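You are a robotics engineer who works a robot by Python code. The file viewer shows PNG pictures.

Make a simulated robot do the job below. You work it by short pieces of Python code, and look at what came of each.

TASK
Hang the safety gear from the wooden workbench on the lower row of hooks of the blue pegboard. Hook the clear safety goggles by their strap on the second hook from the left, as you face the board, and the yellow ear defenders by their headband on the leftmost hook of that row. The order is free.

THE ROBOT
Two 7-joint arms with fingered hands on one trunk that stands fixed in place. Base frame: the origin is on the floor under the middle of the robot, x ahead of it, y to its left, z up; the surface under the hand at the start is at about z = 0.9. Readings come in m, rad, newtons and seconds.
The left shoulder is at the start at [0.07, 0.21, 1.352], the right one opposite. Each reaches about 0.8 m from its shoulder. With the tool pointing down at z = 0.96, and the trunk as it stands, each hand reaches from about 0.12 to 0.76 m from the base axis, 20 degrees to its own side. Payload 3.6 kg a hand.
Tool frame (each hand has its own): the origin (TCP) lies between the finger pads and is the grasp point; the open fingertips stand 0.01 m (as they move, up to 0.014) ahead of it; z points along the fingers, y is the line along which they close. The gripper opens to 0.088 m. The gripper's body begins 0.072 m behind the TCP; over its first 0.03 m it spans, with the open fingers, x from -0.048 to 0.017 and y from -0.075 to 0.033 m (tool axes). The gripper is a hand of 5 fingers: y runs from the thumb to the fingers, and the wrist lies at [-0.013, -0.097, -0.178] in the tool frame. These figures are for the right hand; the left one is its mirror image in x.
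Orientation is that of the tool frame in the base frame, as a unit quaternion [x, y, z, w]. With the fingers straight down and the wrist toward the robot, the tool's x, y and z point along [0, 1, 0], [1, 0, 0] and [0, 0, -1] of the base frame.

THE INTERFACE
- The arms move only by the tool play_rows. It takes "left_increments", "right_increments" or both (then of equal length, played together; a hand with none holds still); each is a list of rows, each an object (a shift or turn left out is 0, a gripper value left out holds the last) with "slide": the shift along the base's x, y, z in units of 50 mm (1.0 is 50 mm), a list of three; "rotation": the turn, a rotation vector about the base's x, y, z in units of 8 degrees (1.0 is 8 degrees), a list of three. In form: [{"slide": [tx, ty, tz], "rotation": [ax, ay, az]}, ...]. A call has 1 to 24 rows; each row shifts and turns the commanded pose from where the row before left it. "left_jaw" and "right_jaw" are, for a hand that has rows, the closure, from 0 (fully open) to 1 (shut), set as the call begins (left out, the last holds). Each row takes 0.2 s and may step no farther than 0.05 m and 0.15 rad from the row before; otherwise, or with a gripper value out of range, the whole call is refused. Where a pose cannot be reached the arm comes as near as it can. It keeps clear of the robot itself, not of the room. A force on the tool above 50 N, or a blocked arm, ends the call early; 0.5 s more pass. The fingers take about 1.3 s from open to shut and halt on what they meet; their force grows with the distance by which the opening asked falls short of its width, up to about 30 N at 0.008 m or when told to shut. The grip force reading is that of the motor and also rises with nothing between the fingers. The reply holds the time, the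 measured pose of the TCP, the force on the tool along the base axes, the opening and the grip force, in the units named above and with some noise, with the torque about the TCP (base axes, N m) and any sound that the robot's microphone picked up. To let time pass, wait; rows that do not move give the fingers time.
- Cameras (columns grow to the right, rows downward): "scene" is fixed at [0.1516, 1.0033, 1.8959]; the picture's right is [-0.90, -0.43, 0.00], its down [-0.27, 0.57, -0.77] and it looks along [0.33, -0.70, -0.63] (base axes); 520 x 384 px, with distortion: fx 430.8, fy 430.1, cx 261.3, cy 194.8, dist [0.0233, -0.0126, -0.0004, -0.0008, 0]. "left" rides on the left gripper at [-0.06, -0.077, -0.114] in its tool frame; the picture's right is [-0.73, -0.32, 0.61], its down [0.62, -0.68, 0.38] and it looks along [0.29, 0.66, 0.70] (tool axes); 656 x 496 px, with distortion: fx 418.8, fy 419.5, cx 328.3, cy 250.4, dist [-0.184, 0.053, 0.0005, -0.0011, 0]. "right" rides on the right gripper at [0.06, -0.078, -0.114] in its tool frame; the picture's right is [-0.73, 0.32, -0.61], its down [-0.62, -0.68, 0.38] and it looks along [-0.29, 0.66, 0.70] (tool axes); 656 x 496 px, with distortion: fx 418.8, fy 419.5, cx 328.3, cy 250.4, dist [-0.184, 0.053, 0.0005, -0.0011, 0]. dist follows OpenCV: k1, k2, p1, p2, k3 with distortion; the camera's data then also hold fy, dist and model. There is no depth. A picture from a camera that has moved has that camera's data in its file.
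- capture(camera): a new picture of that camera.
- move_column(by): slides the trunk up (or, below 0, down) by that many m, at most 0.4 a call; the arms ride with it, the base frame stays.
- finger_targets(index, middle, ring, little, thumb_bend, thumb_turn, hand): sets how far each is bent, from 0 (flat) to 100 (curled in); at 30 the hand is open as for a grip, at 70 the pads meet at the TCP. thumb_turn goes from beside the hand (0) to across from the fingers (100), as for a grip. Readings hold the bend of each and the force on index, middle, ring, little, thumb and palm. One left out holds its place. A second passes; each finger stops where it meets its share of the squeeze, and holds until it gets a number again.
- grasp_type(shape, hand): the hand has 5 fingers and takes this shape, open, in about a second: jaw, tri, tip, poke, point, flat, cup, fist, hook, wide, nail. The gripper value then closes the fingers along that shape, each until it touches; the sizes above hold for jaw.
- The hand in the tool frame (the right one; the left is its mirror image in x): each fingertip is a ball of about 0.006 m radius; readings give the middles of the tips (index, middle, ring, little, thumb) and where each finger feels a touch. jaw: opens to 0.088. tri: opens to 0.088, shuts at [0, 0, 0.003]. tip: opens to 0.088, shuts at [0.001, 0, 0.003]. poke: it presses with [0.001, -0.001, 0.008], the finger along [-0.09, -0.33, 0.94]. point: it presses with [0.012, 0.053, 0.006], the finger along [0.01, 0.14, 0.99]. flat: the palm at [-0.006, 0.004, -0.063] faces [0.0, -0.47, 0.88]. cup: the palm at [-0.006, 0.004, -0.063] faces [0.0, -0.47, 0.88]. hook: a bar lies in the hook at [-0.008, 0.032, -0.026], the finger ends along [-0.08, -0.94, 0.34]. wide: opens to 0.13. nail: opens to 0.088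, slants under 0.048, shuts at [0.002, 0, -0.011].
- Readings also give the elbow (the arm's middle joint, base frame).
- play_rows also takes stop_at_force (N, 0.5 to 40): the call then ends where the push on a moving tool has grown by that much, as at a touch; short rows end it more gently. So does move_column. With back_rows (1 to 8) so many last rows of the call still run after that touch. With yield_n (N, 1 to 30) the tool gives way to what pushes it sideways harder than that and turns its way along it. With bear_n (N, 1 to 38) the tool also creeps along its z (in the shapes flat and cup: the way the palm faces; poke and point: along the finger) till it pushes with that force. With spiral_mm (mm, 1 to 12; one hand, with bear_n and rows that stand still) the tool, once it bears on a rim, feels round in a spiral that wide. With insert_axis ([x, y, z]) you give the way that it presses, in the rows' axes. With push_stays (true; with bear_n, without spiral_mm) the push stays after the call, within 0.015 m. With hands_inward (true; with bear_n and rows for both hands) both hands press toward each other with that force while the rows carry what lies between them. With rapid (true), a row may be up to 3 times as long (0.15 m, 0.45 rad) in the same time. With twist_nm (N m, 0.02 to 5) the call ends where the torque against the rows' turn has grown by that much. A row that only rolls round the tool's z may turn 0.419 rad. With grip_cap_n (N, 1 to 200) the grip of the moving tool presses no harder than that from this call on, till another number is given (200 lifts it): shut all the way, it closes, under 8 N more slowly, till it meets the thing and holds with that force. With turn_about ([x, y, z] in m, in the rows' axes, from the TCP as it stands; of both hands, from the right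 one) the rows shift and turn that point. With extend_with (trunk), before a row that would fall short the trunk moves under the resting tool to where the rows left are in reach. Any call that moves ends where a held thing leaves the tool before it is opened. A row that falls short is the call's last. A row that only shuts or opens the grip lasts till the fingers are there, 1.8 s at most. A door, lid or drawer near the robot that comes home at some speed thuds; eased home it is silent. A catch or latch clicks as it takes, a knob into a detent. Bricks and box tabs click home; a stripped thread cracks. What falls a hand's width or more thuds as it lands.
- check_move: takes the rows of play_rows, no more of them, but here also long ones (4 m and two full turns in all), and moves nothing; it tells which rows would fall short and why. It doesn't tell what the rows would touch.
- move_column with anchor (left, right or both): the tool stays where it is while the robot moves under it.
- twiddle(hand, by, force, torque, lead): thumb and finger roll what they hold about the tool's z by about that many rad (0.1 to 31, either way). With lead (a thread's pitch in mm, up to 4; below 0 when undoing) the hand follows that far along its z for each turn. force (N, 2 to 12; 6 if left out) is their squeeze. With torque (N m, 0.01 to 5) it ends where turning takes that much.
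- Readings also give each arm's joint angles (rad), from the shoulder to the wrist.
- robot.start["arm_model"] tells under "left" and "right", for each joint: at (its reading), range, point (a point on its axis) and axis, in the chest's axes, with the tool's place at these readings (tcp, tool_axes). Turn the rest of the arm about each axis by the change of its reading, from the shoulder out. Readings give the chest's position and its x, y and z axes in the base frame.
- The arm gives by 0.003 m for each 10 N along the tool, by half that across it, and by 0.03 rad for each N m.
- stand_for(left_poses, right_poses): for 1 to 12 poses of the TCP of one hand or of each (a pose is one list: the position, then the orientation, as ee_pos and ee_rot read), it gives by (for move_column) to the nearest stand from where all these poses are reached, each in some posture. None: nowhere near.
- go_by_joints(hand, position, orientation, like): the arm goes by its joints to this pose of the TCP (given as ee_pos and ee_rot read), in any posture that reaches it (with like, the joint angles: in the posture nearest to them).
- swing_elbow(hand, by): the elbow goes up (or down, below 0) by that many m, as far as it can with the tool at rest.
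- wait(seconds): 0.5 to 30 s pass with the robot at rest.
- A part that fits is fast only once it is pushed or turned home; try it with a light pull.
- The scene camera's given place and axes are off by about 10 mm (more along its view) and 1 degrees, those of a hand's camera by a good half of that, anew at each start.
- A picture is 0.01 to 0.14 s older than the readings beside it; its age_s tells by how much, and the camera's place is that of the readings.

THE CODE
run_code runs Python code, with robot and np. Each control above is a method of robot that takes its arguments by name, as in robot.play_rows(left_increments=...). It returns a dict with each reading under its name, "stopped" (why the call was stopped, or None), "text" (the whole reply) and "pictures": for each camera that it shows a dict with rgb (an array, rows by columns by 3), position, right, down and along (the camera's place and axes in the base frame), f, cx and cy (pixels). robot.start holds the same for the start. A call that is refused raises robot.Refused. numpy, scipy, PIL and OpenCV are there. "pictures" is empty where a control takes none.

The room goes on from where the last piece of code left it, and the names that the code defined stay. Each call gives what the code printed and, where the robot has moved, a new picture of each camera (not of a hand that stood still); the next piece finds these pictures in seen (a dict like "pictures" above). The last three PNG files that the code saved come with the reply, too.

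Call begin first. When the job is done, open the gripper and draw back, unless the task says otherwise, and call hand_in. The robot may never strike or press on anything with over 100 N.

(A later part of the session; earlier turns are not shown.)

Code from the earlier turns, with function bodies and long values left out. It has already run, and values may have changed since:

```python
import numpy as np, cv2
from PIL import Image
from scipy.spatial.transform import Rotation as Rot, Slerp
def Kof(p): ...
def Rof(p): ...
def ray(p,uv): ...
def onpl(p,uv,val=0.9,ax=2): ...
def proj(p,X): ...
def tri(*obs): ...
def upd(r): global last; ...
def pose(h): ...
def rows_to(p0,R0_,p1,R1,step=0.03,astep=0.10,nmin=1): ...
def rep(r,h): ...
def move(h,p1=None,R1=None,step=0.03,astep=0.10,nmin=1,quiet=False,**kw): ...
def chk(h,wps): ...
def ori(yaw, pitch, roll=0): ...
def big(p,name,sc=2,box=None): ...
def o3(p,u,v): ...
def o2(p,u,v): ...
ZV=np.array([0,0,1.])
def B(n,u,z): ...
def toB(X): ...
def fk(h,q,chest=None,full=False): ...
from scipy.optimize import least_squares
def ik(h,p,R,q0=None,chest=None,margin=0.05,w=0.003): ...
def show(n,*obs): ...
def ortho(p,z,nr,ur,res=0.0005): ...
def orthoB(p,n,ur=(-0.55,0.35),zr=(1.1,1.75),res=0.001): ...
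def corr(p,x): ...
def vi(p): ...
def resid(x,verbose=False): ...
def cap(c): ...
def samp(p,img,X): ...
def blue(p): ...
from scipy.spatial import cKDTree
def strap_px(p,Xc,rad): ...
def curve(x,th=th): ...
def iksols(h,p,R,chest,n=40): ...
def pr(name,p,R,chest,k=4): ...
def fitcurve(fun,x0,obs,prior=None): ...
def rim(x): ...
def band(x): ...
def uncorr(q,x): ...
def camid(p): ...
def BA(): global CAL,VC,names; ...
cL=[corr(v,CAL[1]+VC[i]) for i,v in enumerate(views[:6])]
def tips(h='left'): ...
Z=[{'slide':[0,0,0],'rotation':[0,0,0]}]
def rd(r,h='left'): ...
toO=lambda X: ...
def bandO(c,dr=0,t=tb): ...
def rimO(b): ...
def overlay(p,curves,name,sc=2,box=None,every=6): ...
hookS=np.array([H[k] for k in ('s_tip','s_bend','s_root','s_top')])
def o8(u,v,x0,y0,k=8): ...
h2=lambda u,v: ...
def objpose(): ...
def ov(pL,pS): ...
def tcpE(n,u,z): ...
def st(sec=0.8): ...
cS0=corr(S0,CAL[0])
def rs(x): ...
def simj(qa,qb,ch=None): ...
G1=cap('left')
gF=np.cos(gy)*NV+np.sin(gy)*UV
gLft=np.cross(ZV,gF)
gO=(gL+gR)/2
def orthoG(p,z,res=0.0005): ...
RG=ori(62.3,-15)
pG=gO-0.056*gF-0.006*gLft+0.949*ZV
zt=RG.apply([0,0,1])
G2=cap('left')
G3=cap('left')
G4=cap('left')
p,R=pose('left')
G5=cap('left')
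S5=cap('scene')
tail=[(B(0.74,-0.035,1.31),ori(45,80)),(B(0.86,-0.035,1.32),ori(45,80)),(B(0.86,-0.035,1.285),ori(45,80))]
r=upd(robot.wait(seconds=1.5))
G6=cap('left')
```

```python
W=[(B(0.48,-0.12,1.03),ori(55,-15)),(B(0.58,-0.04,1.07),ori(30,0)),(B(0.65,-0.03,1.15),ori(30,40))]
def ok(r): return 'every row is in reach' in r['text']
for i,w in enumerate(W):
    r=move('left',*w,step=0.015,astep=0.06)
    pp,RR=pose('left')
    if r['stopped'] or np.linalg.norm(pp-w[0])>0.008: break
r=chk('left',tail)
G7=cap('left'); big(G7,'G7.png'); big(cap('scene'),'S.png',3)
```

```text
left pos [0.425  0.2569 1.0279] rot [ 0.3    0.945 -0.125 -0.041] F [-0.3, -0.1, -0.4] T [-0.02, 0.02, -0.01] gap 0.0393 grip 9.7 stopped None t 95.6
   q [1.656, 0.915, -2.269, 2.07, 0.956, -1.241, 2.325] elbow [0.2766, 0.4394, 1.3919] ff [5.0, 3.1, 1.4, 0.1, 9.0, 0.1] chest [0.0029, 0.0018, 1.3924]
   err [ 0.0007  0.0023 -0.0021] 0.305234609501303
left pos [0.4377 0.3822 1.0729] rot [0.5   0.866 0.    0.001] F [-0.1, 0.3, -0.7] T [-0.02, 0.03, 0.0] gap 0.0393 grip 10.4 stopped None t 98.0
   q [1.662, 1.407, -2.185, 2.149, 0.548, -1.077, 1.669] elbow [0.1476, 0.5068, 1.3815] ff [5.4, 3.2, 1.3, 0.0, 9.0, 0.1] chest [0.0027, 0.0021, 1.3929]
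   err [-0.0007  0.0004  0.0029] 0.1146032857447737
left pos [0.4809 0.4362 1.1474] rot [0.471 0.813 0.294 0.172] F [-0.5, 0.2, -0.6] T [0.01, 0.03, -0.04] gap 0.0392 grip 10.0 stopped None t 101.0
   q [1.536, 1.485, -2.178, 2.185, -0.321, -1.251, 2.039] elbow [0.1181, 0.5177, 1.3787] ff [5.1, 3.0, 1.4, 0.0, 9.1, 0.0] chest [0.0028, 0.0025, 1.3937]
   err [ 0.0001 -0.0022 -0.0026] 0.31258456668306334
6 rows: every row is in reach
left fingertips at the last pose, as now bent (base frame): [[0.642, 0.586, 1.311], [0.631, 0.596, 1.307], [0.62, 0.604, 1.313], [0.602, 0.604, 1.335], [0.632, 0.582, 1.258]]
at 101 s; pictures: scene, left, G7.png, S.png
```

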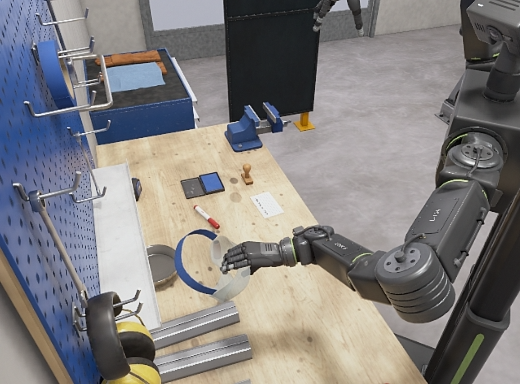

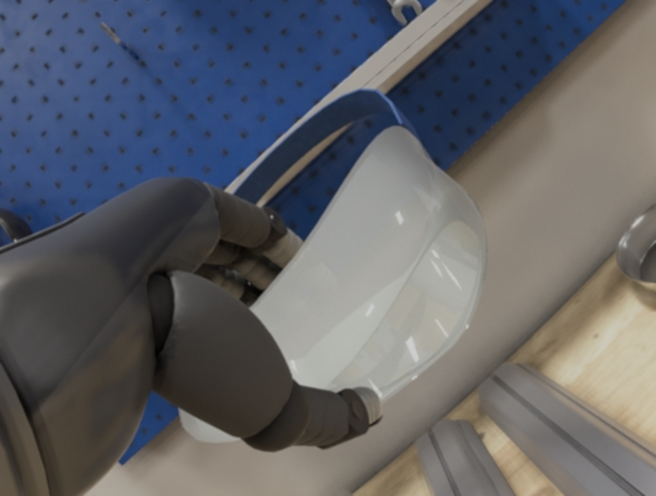

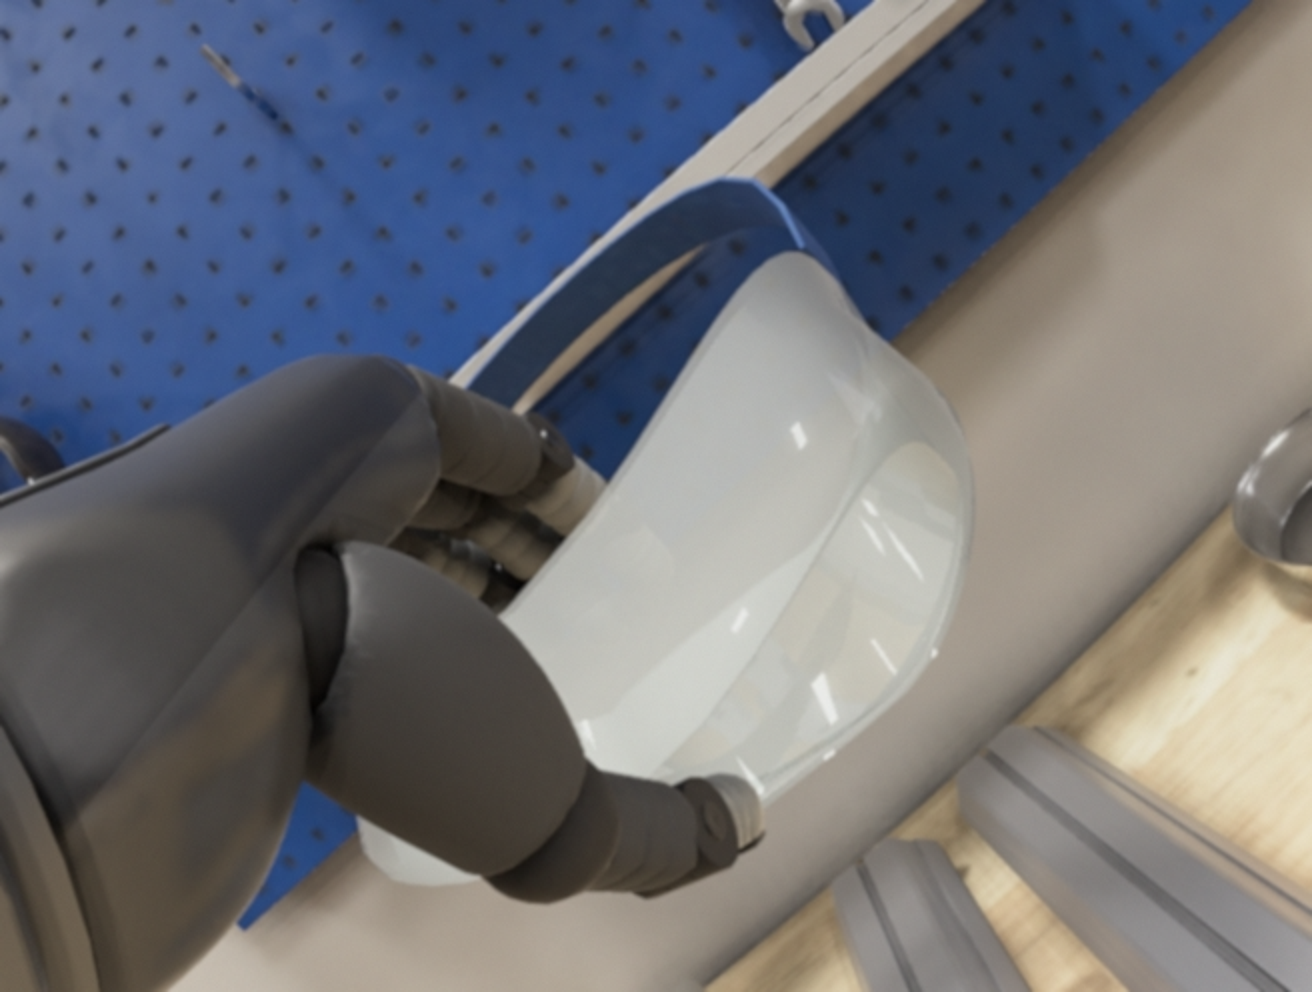

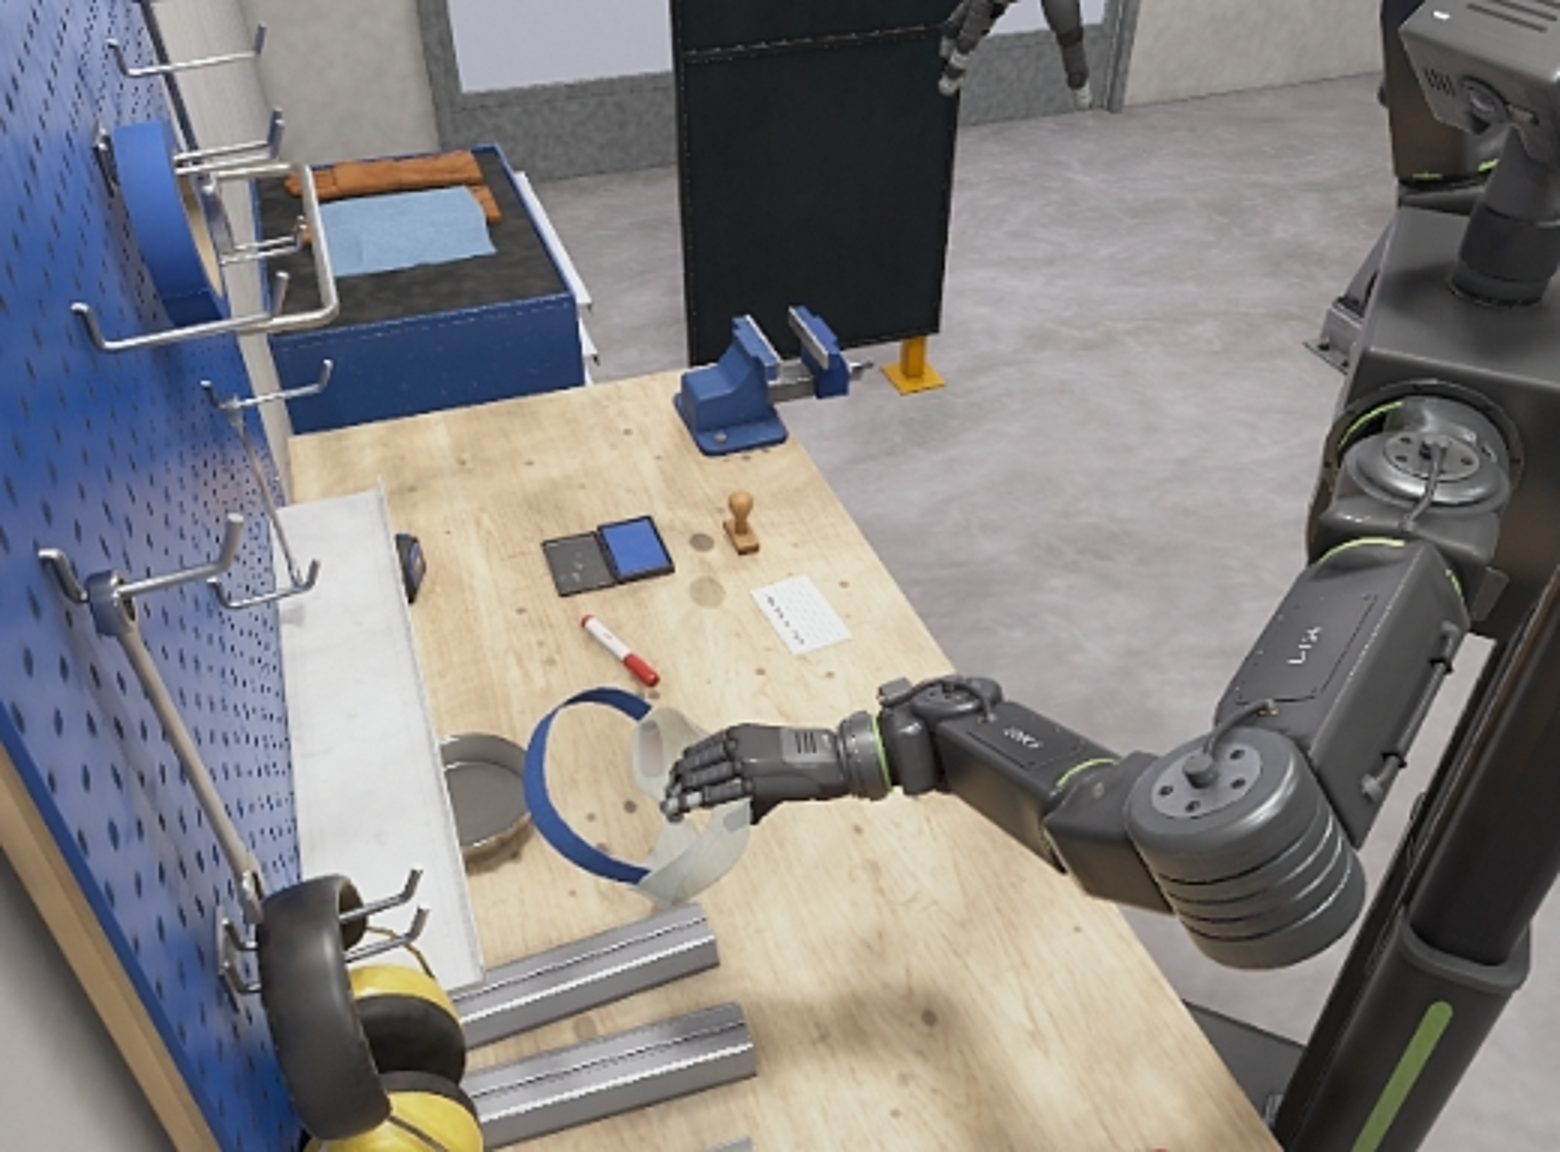

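```python
r=move('left',B(0.66,-0.03,1.22),ori(32,42),step=0.015,astep=0.06)
r=upd(robot.swing_elbow(hand='left',by=-0.15)); rep(r,'left')
r=chk('left',tail)
if ok(r):
    r=move('left',*tail[0],step=0.015,astep=0.06)
r=upd(robot.wait(seconds=0.5)); rd(r)
G8=cap('left'); big(G8,'G8.png'); S8=cap('scene'); big(S8,'S.png',6,(50,140,250,290))
```

```text
left pos [0.4883 0.4463 1.2209] rot [0.451 0.817 0.314 0.174] F [0.0, 0.6, -0.3] T [-0.01, 0.02, -0.02] gap 0.039 grip 10.2 stopped None t 103.1
   q [1.632, 1.58, -2.03, 2.272, -0.161, -1.257, 1.829] elbow [0.0924, 0.52, 1.3851] ff [5.1, 2.8, 1.4, 0.0, 9.0, 0.0] chest [0.0025, 0.0026, 1.3937]
   err [0.0004 0.0008 0.0009] 0.20445035657426625
left pos [0.4884 0.4462 1.221 ] rot [0.451 0.817 0.314 0.174] F [0.4, 0.1, -0.8] T [0.01, 0.04, 0.0] gap 0.039 grip 10.0 stopped None t 103.5
   q [1.632, 1.58, -2.03, 2.272, -0.161, -1.257, 1.829] elbow [0.0924, 0.52, 1.3851] ff [5.0, 2.8, 1.4, 0.0, 9.0, 0.0] chest [0.0026, 0.0026, 1.3937]
6 rows: every row is in reach
left fingertips at the last pose, as now bent (base frame): [[0.641, 0.585, 1.31], [0.631, 0.595, 1.306], [0.62, 0.603, 1.312], [0.602, 0.604, 1.334], [0.631, 0.581, 1.257]]
left pos [0.5488 0.4992 1.3105] rot [0.292 0.707 0.596 0.244] F [0.6, 0.2, -0.4] T [0.01, 0.0, -0.03] gap 0.0382 grip 10.0 stopped None t 108.3
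   q [0.152, 0.979, -0.243, 1.887, -1.044, -1.171, 1.635] elbow [0.1258, 0.4609, 1.2255] ff [5.1, 2.6, 1.4, 0.0, 9.2, 0.1] chest [0.0032, 0.0016, 1.3968]
   err [0.0008 0.0007 0.0005] 0.36928278916895757
clock: 108.8
left_ee_pos: [0.5487, 0.4992, 1.3106]
left_ee_rot: [0.292, 0.706, 0.597, 0.244]
left_contact_force: [0.6, 0.1, -0.9]
left_mean force: [-0.4, 0.23, -0.65]
left_torque: [0.0, 0.05, -0.02]
left_finger_gap: 0.0382
left_grasp_force: 9.9
left_shape: jaw
left_bend: [52.0, 56.0, 51.0, 32.0, 50.0, 100.0]
left_finger forces: [5.1, 2.6, 1.4, 0.0, 9.2, 0.1]
left_fingertips: [[-0.0047, 0.0251, 0.0027], [0.0092, 0.0218, 0.0031], [0.0235, 0.0279, -0.0004], [0.0363, 0.0469, -0.0163], [-0.0002, -0.0274, 0.0019]]
left_touch: [[-0.0074, 0.0218, 0.0035], [0.01, 0.0185, 0.0025], [0.0237, 0.0237, -0.0008], -, [0.0013, -0.0231, 0.0015]]
left_joint angles: [0.152, 0.977, -0.243, 1.887, -1.044, -1.171, 1.635]
left_elbow: [0.1258, 0.4609, 1.2255]
at 109 s; pictures: scene, left, G8.png, S.png
```

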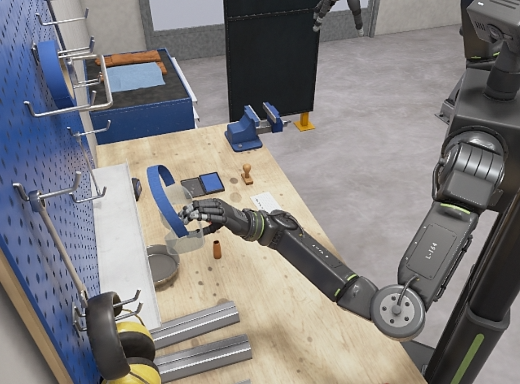

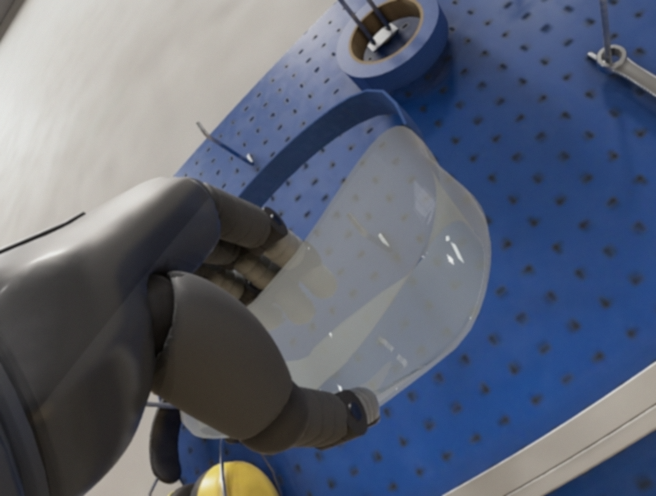

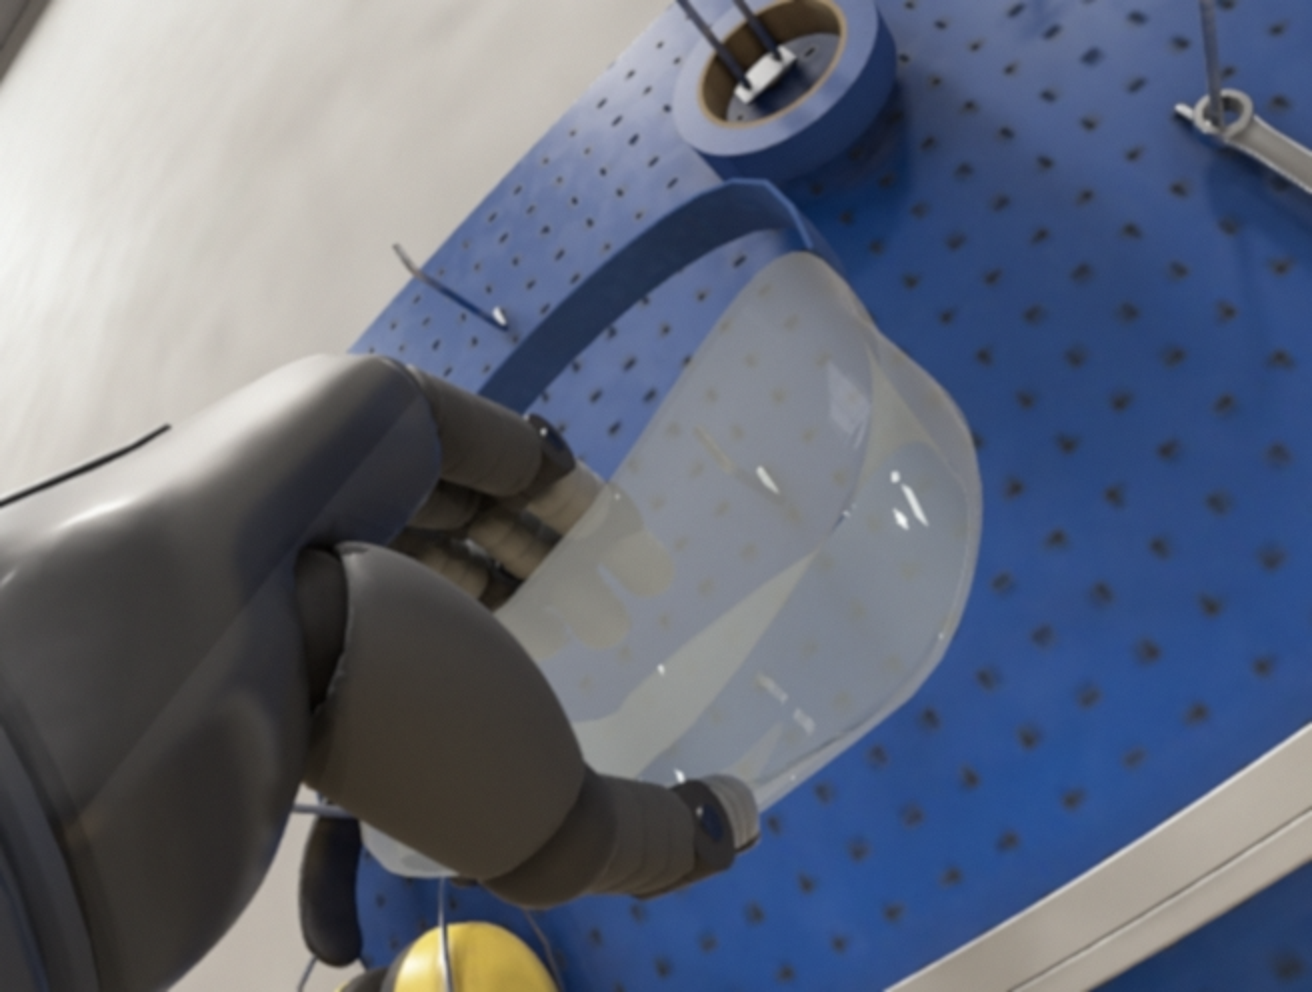

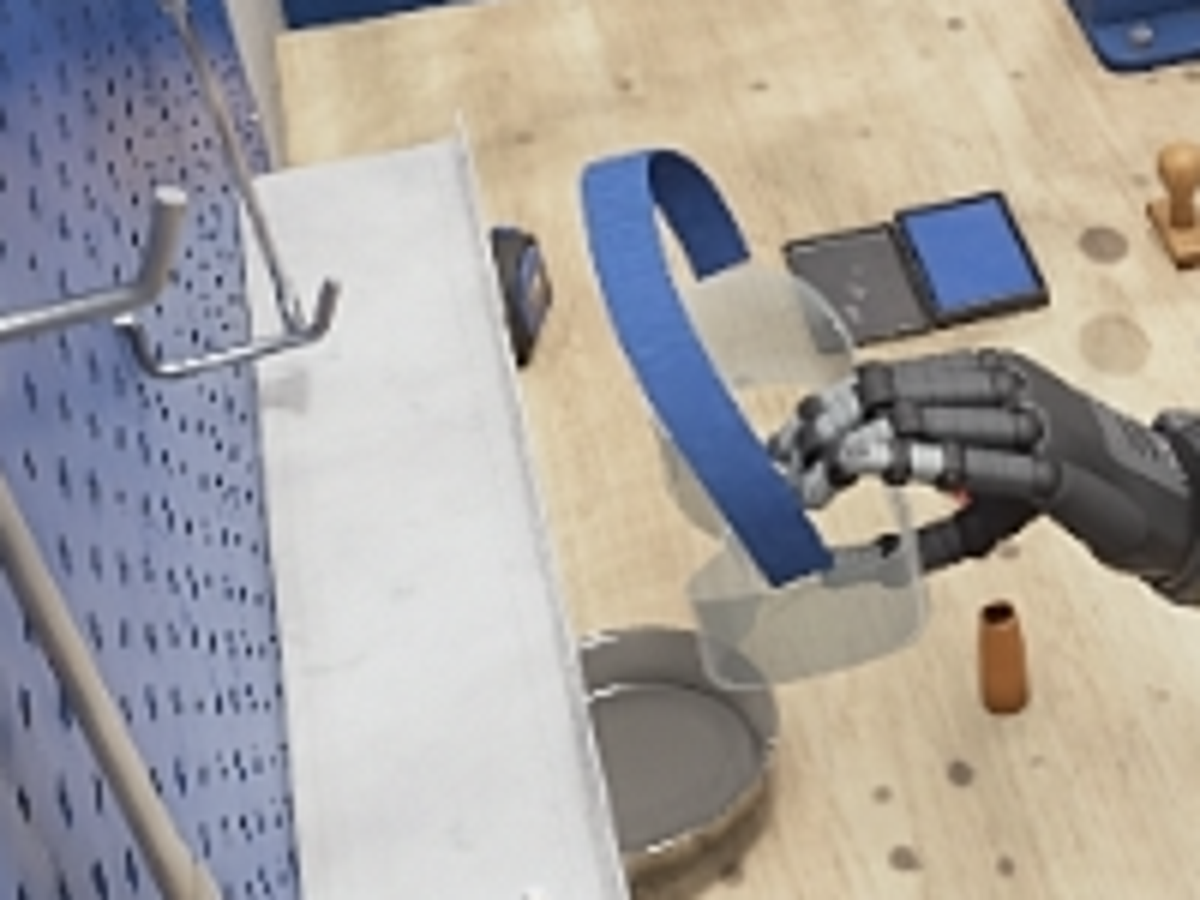

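```python
# goggles frame: x=left, y=toward the strap, z=down (as on the bench), origin gO at z=0.935
Rg0=np.array([gLft,gF,-ZV]).T; pg0=gO+0.935*ZV
ts=np.radians(np.linspace(-90,90,400))
def strapM(x,side,t=ts):
    w0,L,k1,k2,z0,sl,z2,hw=x
    lat=np.sin(t)*(w0+k1*np.cos(t)+k2*np.cos(t)**2); f=L*np.cos(t)
    return np.c_[lat,f,z0+sl*f+z2*f*f+side*hw]
def cdist(p,C,P):
    uv=proj(p,C); d,i=cKDTree(uv).query(P); i=np.clip(i,1,len(uv)-2); t=uv[i+1]-uv[i-1]; t/=np.linalg.norm(t,axis=1)[:,None]
    e=(P-uv[i]); return e[:,0]*t[:,1]-e[:,1]*t[:,0]
f2=lambda P:(np.array(P,float)+.5)/2-.5
edges=[(G1,-1,f2([(628,657),(608,600),(617,532),(650,467),(700,412),(760,363),(820,333),(880,321),(915,325)])),
       (G1,1,f2([(650,648),(634,590),(645,525),(680,467),(730,416),(790,371),(850,346),(890,340),(925,344)])),
       (G2,-1,f2([(565,432),(620,378),(690,323),(760,290),(810,283)])),(G2,1,f2([(597,441),(650,392),(720,342),(780,318),(830,312)])),
       (G3,-1,f2([(410,360),(470,290),(560,210),(630,166),(690,146)])),(G3,1,f2([(455,378),(520,308),(600,243),(670,204),(730,191)])),
       (cL[4],-1,f2([(650,162),(615,203),(596,280),(599,350),(615,420)])),(cL[4],1,f2([(670,182),(635,225),(617,300),(622,370)])),
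       (cS0,-1,np.array([o8(u,v,235,240) for u,v in [(200,535),(290,555),(370,535),(430,497),(150,205),(105,245)]])),
       (cS0,1,np.array([o8(u,v,235,240) for u,v in [(200,567),(290,593),(370,570),(430,527),(160,235),(115,270)]]))]
def rs(x):
    out=[cdist(p,pg0+strapM(x,sd)@Rg0.T,P) for p,sd,P in edges]
    out.append([(x[0]-0.0778)*2000,(x[4]-x[7]+0.0086)*2000]); return np.concatenate(out)
so=least_squares(rs,[0.078,0.08,0.02,0,0,0.3,0,0.009],x_scale=[.01,.01,.01,.01,.01,.1,1,.01],loss='soft_l1'); SM=so.x; print(SM,np.sqrt(np.mean(so.fun**2)))
print(strapM(SM,0,np.radians(np.array([-90,-60,-30,0.]))))
o6=lambda P:np.array([o8(u,v,50,140,6) for u,v in P])
e8=[(G8,-1,f2([(482,388),(540,322),(620,250),(690,200),(735,180)])),(G8,1,f2([(526,410),(590,340),(660,278),(720,238),(760,228)])),
    (S8,-1,o6([(648,180),(668,260),(705,350),(760,440),(810,520),(700,175),(735,225)])),(S8,1,o6([(582,200),(598,290),(640,385),(700,485),(750,555),(680,240)]))]
ends=[(S8,strapM(SM,-1)[-1],o6([(832,566)])[0]),(S8,strapM(SM,1)[-1],o6([(775,587)])[0]),(S8,strapM(SM,-1)[0],o6([(750,258)])[0]),(S8,strapM(SM,1)[0],o6([(699,279)])[0])]
pt,Rt=pose('left')
def rs(x):
    R=Rt*Rot.from_rotvec(x[3:]); p=pt+Rt.apply(x[:3])
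    return np.concatenate([cdist(c,p+R.apply(strapM(SM,sd)),P) for c,sd,P in e8]+[proj(c,p+R.apply(X))[0]-uv for c,X,uv in ends])
so=least_squares(rs,[0.006,0.056,0.005,-0.1,0,0],x_scale=0.01); print(so.x,np.degrees(so.x[3:]),so.fun.round(1))
gT,gRr=so.x[:3],Rot.from_rotvec(so.x[3:])
def gpose():
    pt,Rt=pose('left'); return pt+Rt.apply(gT),Rt*gRr
apexG=strapM(SM,0,np.array([0.]))[0]
pg,Rg=gpose(); print('origin',toB(pg),'axes',toB(Rg.as_matrix().T)); print('apex',toB(pg+Rg.apply(apexG)))
def ovg(pL,pS):
    pg,Rg=gpose(); cs=[pg+Rg.apply(strapM(SM,-1)),pg+Rg.apply(strapM(SM,1)),hookS]
    overlay(pL,cs,'o1.png'); overlay(pS,cs,'o2.png',7,(45,140,225,290),every=10)
ovg(G8,S8)
```

```text
[ 0.0777  0.0824  0.0293 -0.0133  0.0016  0.1496  2.1641  0.0101] 1.1034006776841108
[[-0.0777  0.      0.0016]
 [-0.077   0.0412  0.0114]
 [-0.0465  0.0714  0.0233]
 [ 0.      0.0824  0.0286]]
[ 0.0041  0.0507  0.0071 -0.1123 -0.044   0.0054] [-6.435  -2.5208  0.3096] [ 0.5  0.2  1.7  1.3 -0.4 -0.5 -0.7 -1.  -1.7  0.6 -0.   0.3 -0.5  0.1  0.4  0.5  0.1  0.5 -0.3 -0.8 -0.5  0.3 -0.6  0.7  0.4 -1.3 -0.2  0.5  0.7 -1.1 -0.5]
origin [ 0.7564 -0.0311  1.3594] axes [[ 0.0398  0.9992  0.0046]
 [ 0.0562 -0.0068  0.9984]
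 [ 0.9976 -0.0394 -0.0564]]
apex [ 0.7896 -0.0328  1.4401]
at 109 s; pictures: o1.png, o2.png
```

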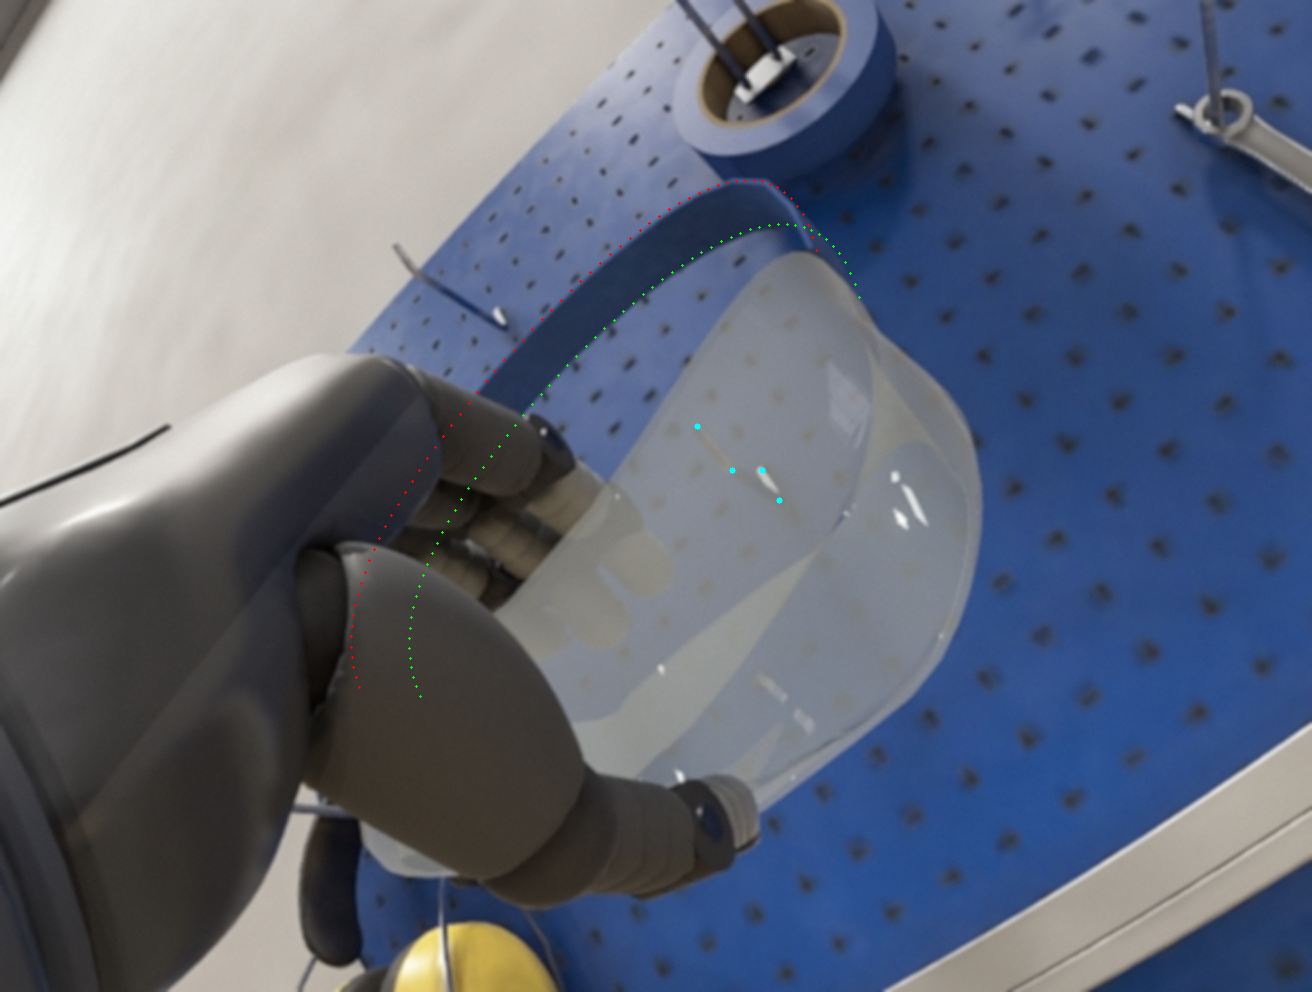

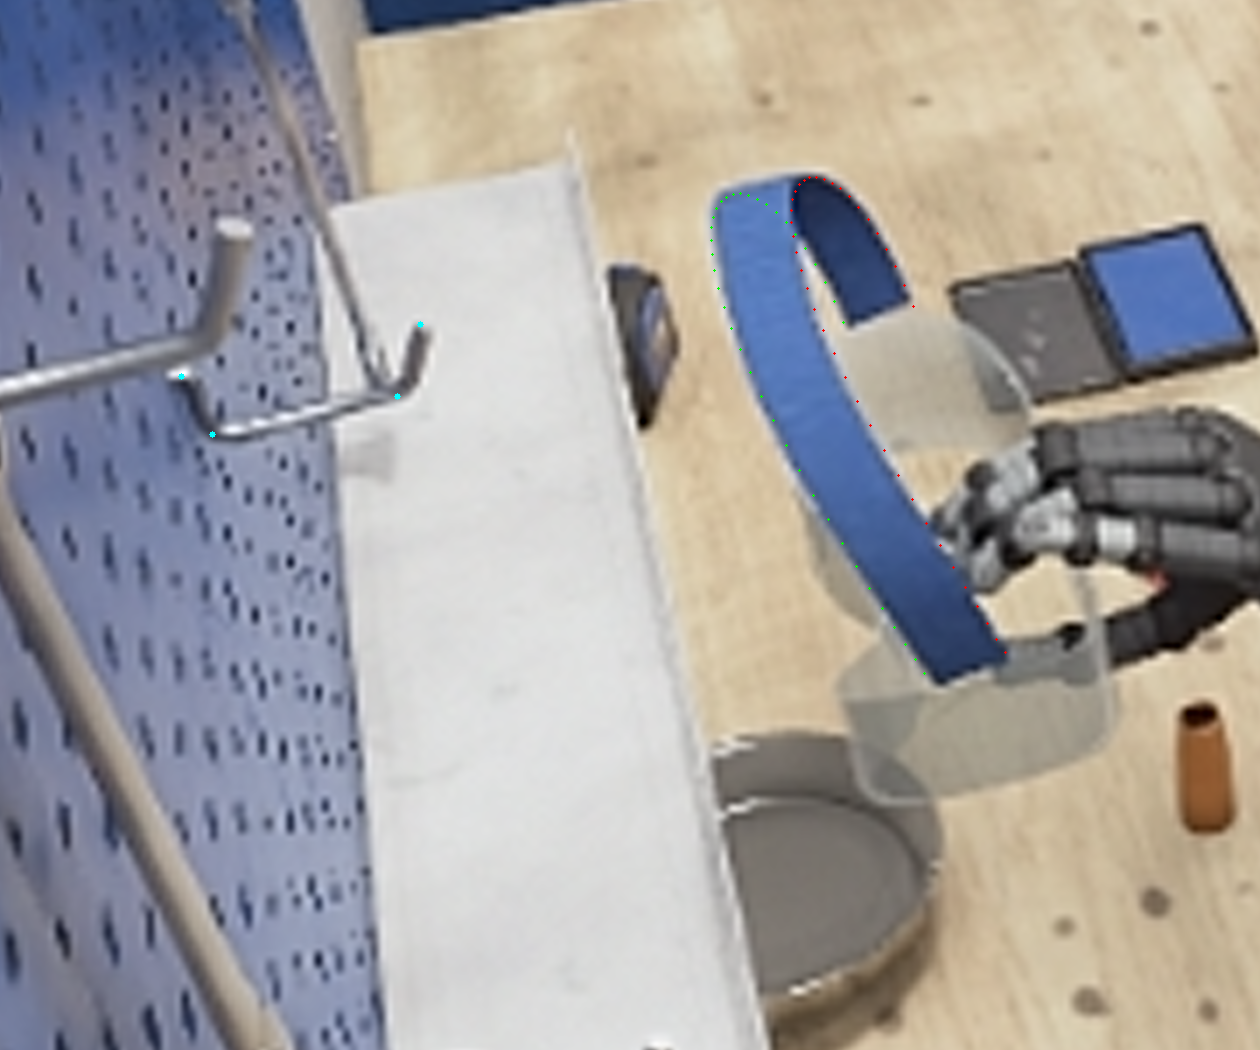

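```python
RtG=Rot.from_euler('z',2.2,degrees=True)*ori(45,81)
def tcpG(n,u,z,R=None):
    R=RtG if R is None else R
    return B(n,u,z)-R.apply(gT+gRr.apply(apexG))
print(toB(tcpG(0.90,-0.0365,1.4215)))
r=chk('left',[(tcpG(0.845,-0.0365,1.452),RtG),(tcpG(0.9,-0.0365,1.452),RtG),(tcpG(0.9,-0.0365,1.417),RtG)])
r=move('left',tcpG(0.845,-0.0365,1.452),RtG,step=0.008,astep=0.02)
def sg(sec=0.6):
    r=upd(robot.wait(seconds=sec)); pg,Rg=gpose(); print('apex',toB(pg+Rg.apply(apexG)),'meanF',toB(np.array(r['left_mean force'])),'T',r['left_torque'],'ff',r['left_finger forces']); return r
sg(); G9=cap('left'); S9=cap('scene'); ovg(G9,S9)
```

```text
[ 0.853  -0.0409  1.2915]
3 rows: every row is in reach
left fingertips at the last pose, as now bent (base frame): [[0.64, 0.576, 1.311], [0.629, 0.586, 1.308], [0.618, 0.594, 1.314], [0.599, 0.593, 1.335], [0.63, 0.573, 1.259]]
left pos [0.5933 0.535  1.3193] rot [0.276 0.709 0.604 0.237] F [-0.2, 0.3, -0.4] T [0.0, 0.01, 0.01] gap 0.0389 grip 9.6 stopped None t 111.0
   q [0.356, 0.906, -0.29, 1.642, -1.084, -1.047, 1.669] elbow [0.163, 0.4497, 1.2236] ff [4.7, 2.4, 1.3, 0.0, 8.6, 0.1] chest [0.003, 0.0019, 1.3968]
   err [ 0.0001 -0.0004 -0.0027] 0.21749003645585652
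apex [ 0.845  -0.0362  1.4492] meanF [-0.1131  0.396  -0.85  ] T [-0.02, -0.01, -0.03] ff [4.7, 2.4, 1.3, 0.1, 8.7, 0.0]
at 112 s; pictures: scene, left, o1.png, o2.png
```

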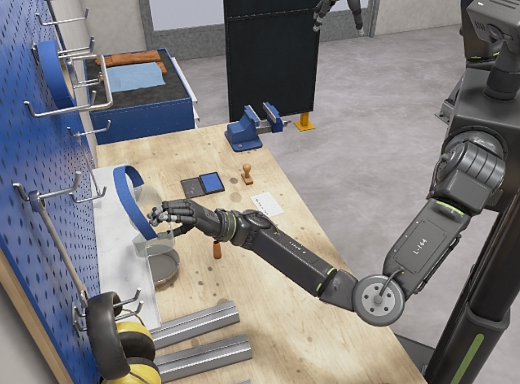

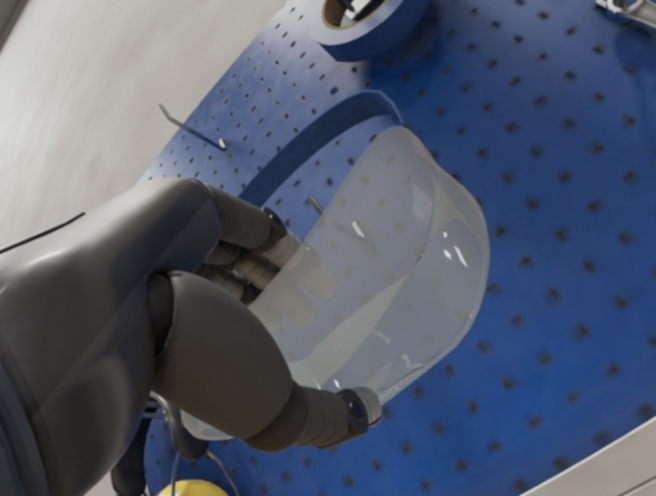

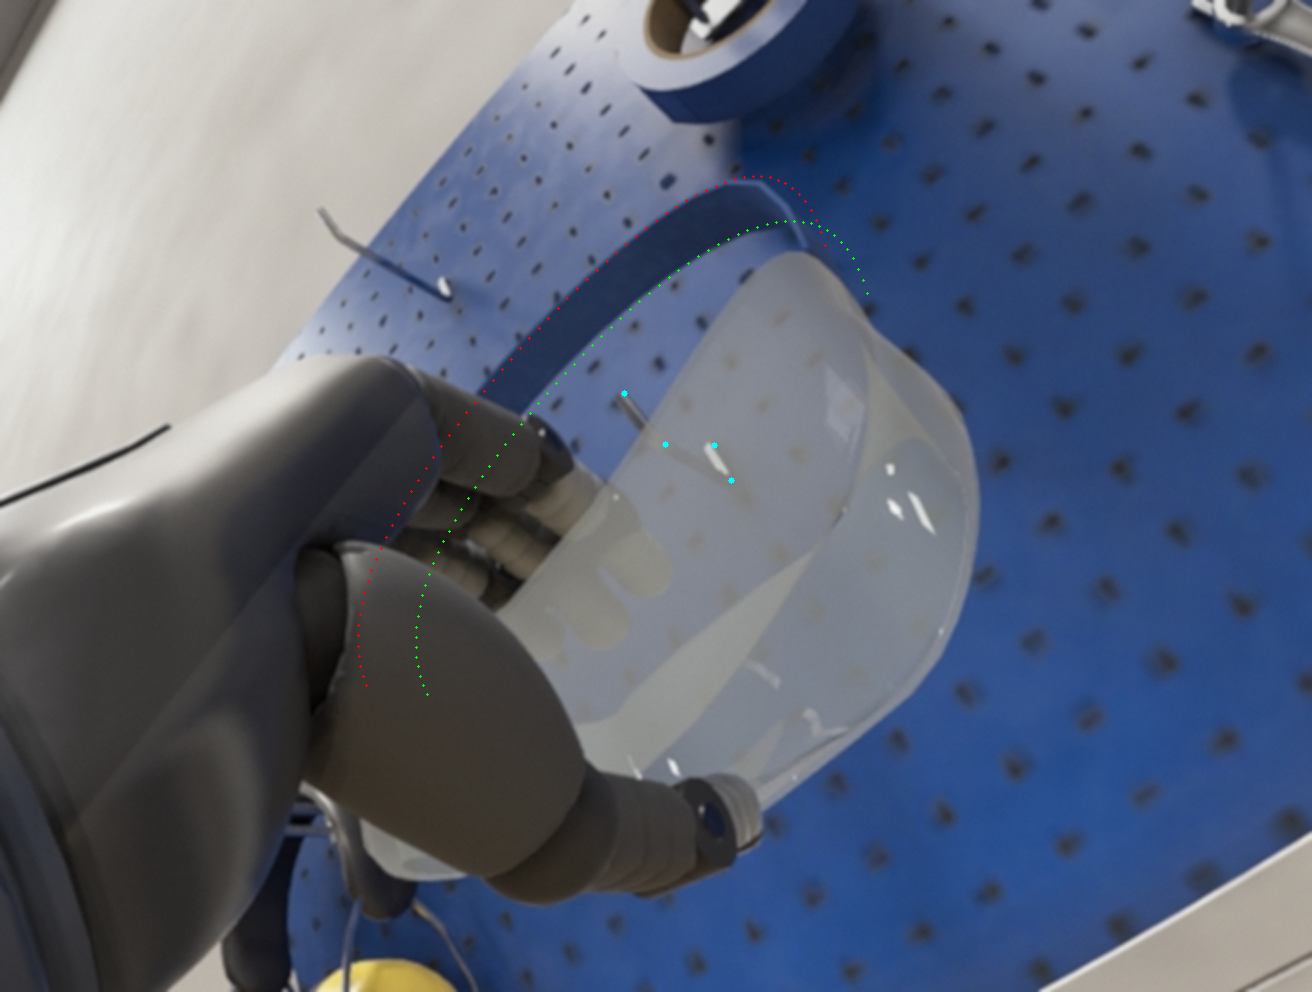

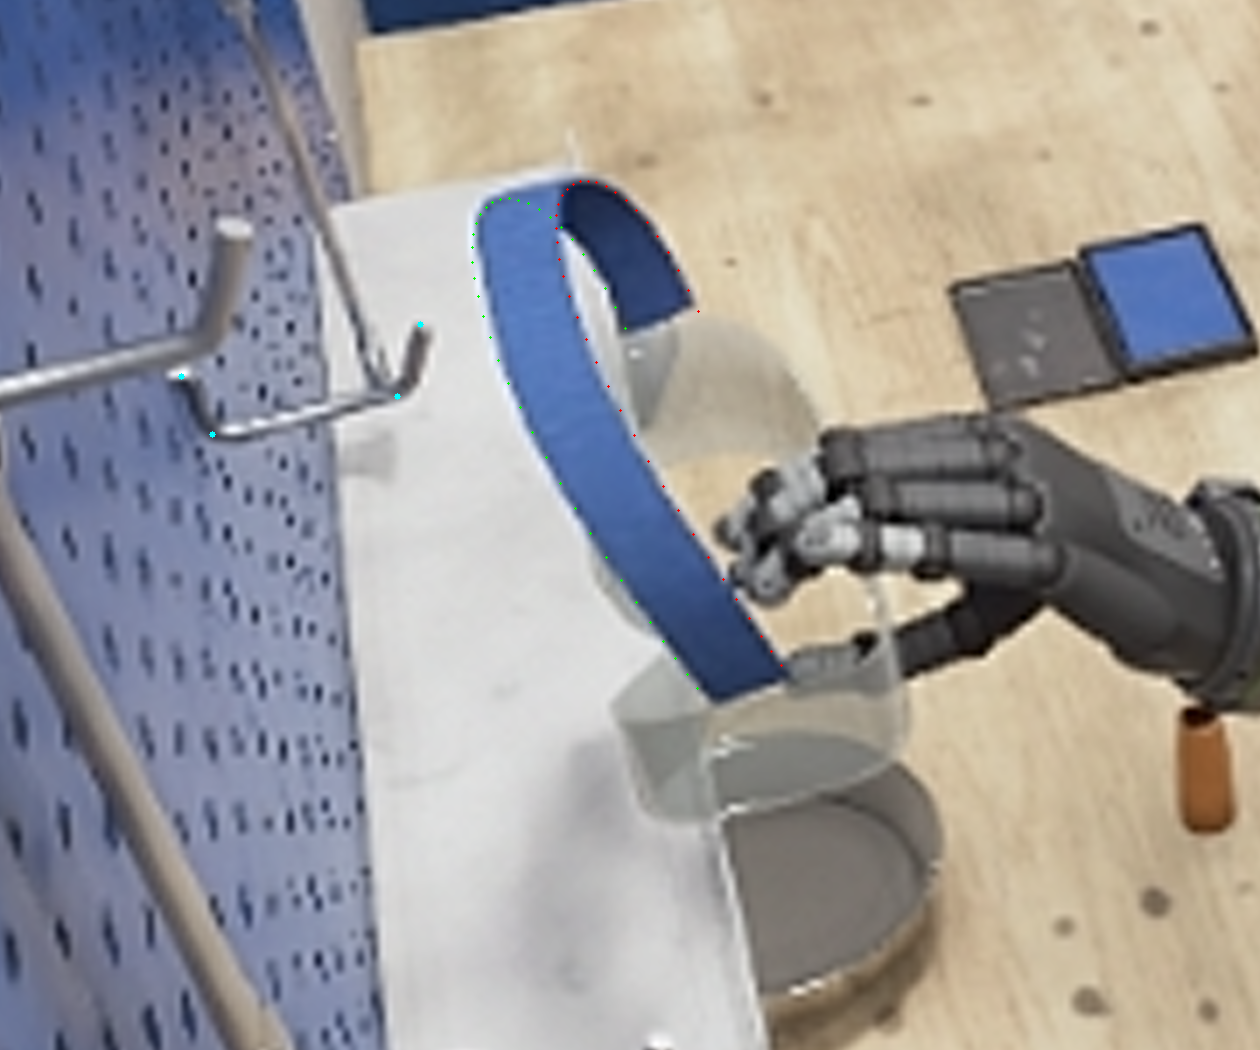

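```python
r=move('left',tcpG(0.848,-0.0365,1.456),RtG,step=0.004,astep=0.02)
r=move('left',tcpG(0.899,-0.0365,1.455),RtG,step=0.004,astep=0.02,stop_at_force=2.5)
sg(); big(cap('scene'),'S.png',7,(45,140,225,290))
if not r['stopped']:
    r=move('left',tcpG(0.899,-0.0365,1.431),RtG,step=0.003,astep=0.02,stop_at_force=2.5); sg()
G9=cap('left'); S9=cap('scene'); ovg(G9,S9)
```

```text
left pos [0.5965 0.5379 1.3267] rot [0.281 0.707 0.605 0.236] F [-0.5, -0.1, -0.3] T [-0.02, 0.01, 0.01] gap 0.0389 grip 9.8 stopped None t 112.4
   q [0.367, 0.916, -0.286, 1.639, -1.07, -1.026, 1.658] elbow [0.1649, 0.4487, 1.2288] ff [4.7, 2.4, 1.2, 0.1, 8.6, 0.0] chest [0.003, 0.0018, 1.3968]
   err [0.0012 0.0004 0.0007] 0.43639553342848864
left pos [0.6303 0.575  1.3256] rot [0.275 0.71  0.603 0.238] F [0.3, 0.9, -1.0] T [-0.02, 0.01, -0.03] gap 0.0387 grip 9.8 stopped None t 115.4
   q [0.522, 0.862, -0.326, 1.391, -1.155, -0.906, 1.772] elbow [0.1949, 0.435, 1.23] ff [4.6, 2.1, 1.5, 0.0, 8.7, 0.0] chest [0.0031, 0.0019, 1.3968]
   err [-0.0011  0.0014  0.0006] 0.4282131749893433
apex [ 0.8994 -0.034   1.4558] meanF [ 0.1485  0.2192 -0.59  ] T [-0.01, 0.03, -0.01] ff [4.7, 2.1, 1.5, 0.0, 8.8, 0.0]
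left pos [0.6316 0.5723 1.301 ] rot [0.278 0.708 0.605 0.237] F [-0.1, -0.8, -1.2] T [-0.02, -0.01, 0.01] gap 0.038 grip 9.5 stopped None t 118.2
   q [0.508, 0.838, -0.346, 1.344, -1.225, -0.918, 1.84] elbow [0.196, 0.4331, 1.2267] ff [5.0, 2.6, 1.3, 0.0, 9.4, 0.0] chest [0.0032, 0.0018, 1.3968]
   err [ 0.0002 -0.0013 -0.    ] 0.05938977003460807
apex [ 0.8983 -0.0376  1.431 ] meanF [ 0.1414 -0.4526 -0.78  ] T [-0.04, 0.02, 0.02] ff [4.9, 2.5, 1.4, 0.0, 9.3, 0.0]
at 119 s; pictures: scene, left, S.png, o1.png, o2.png
```

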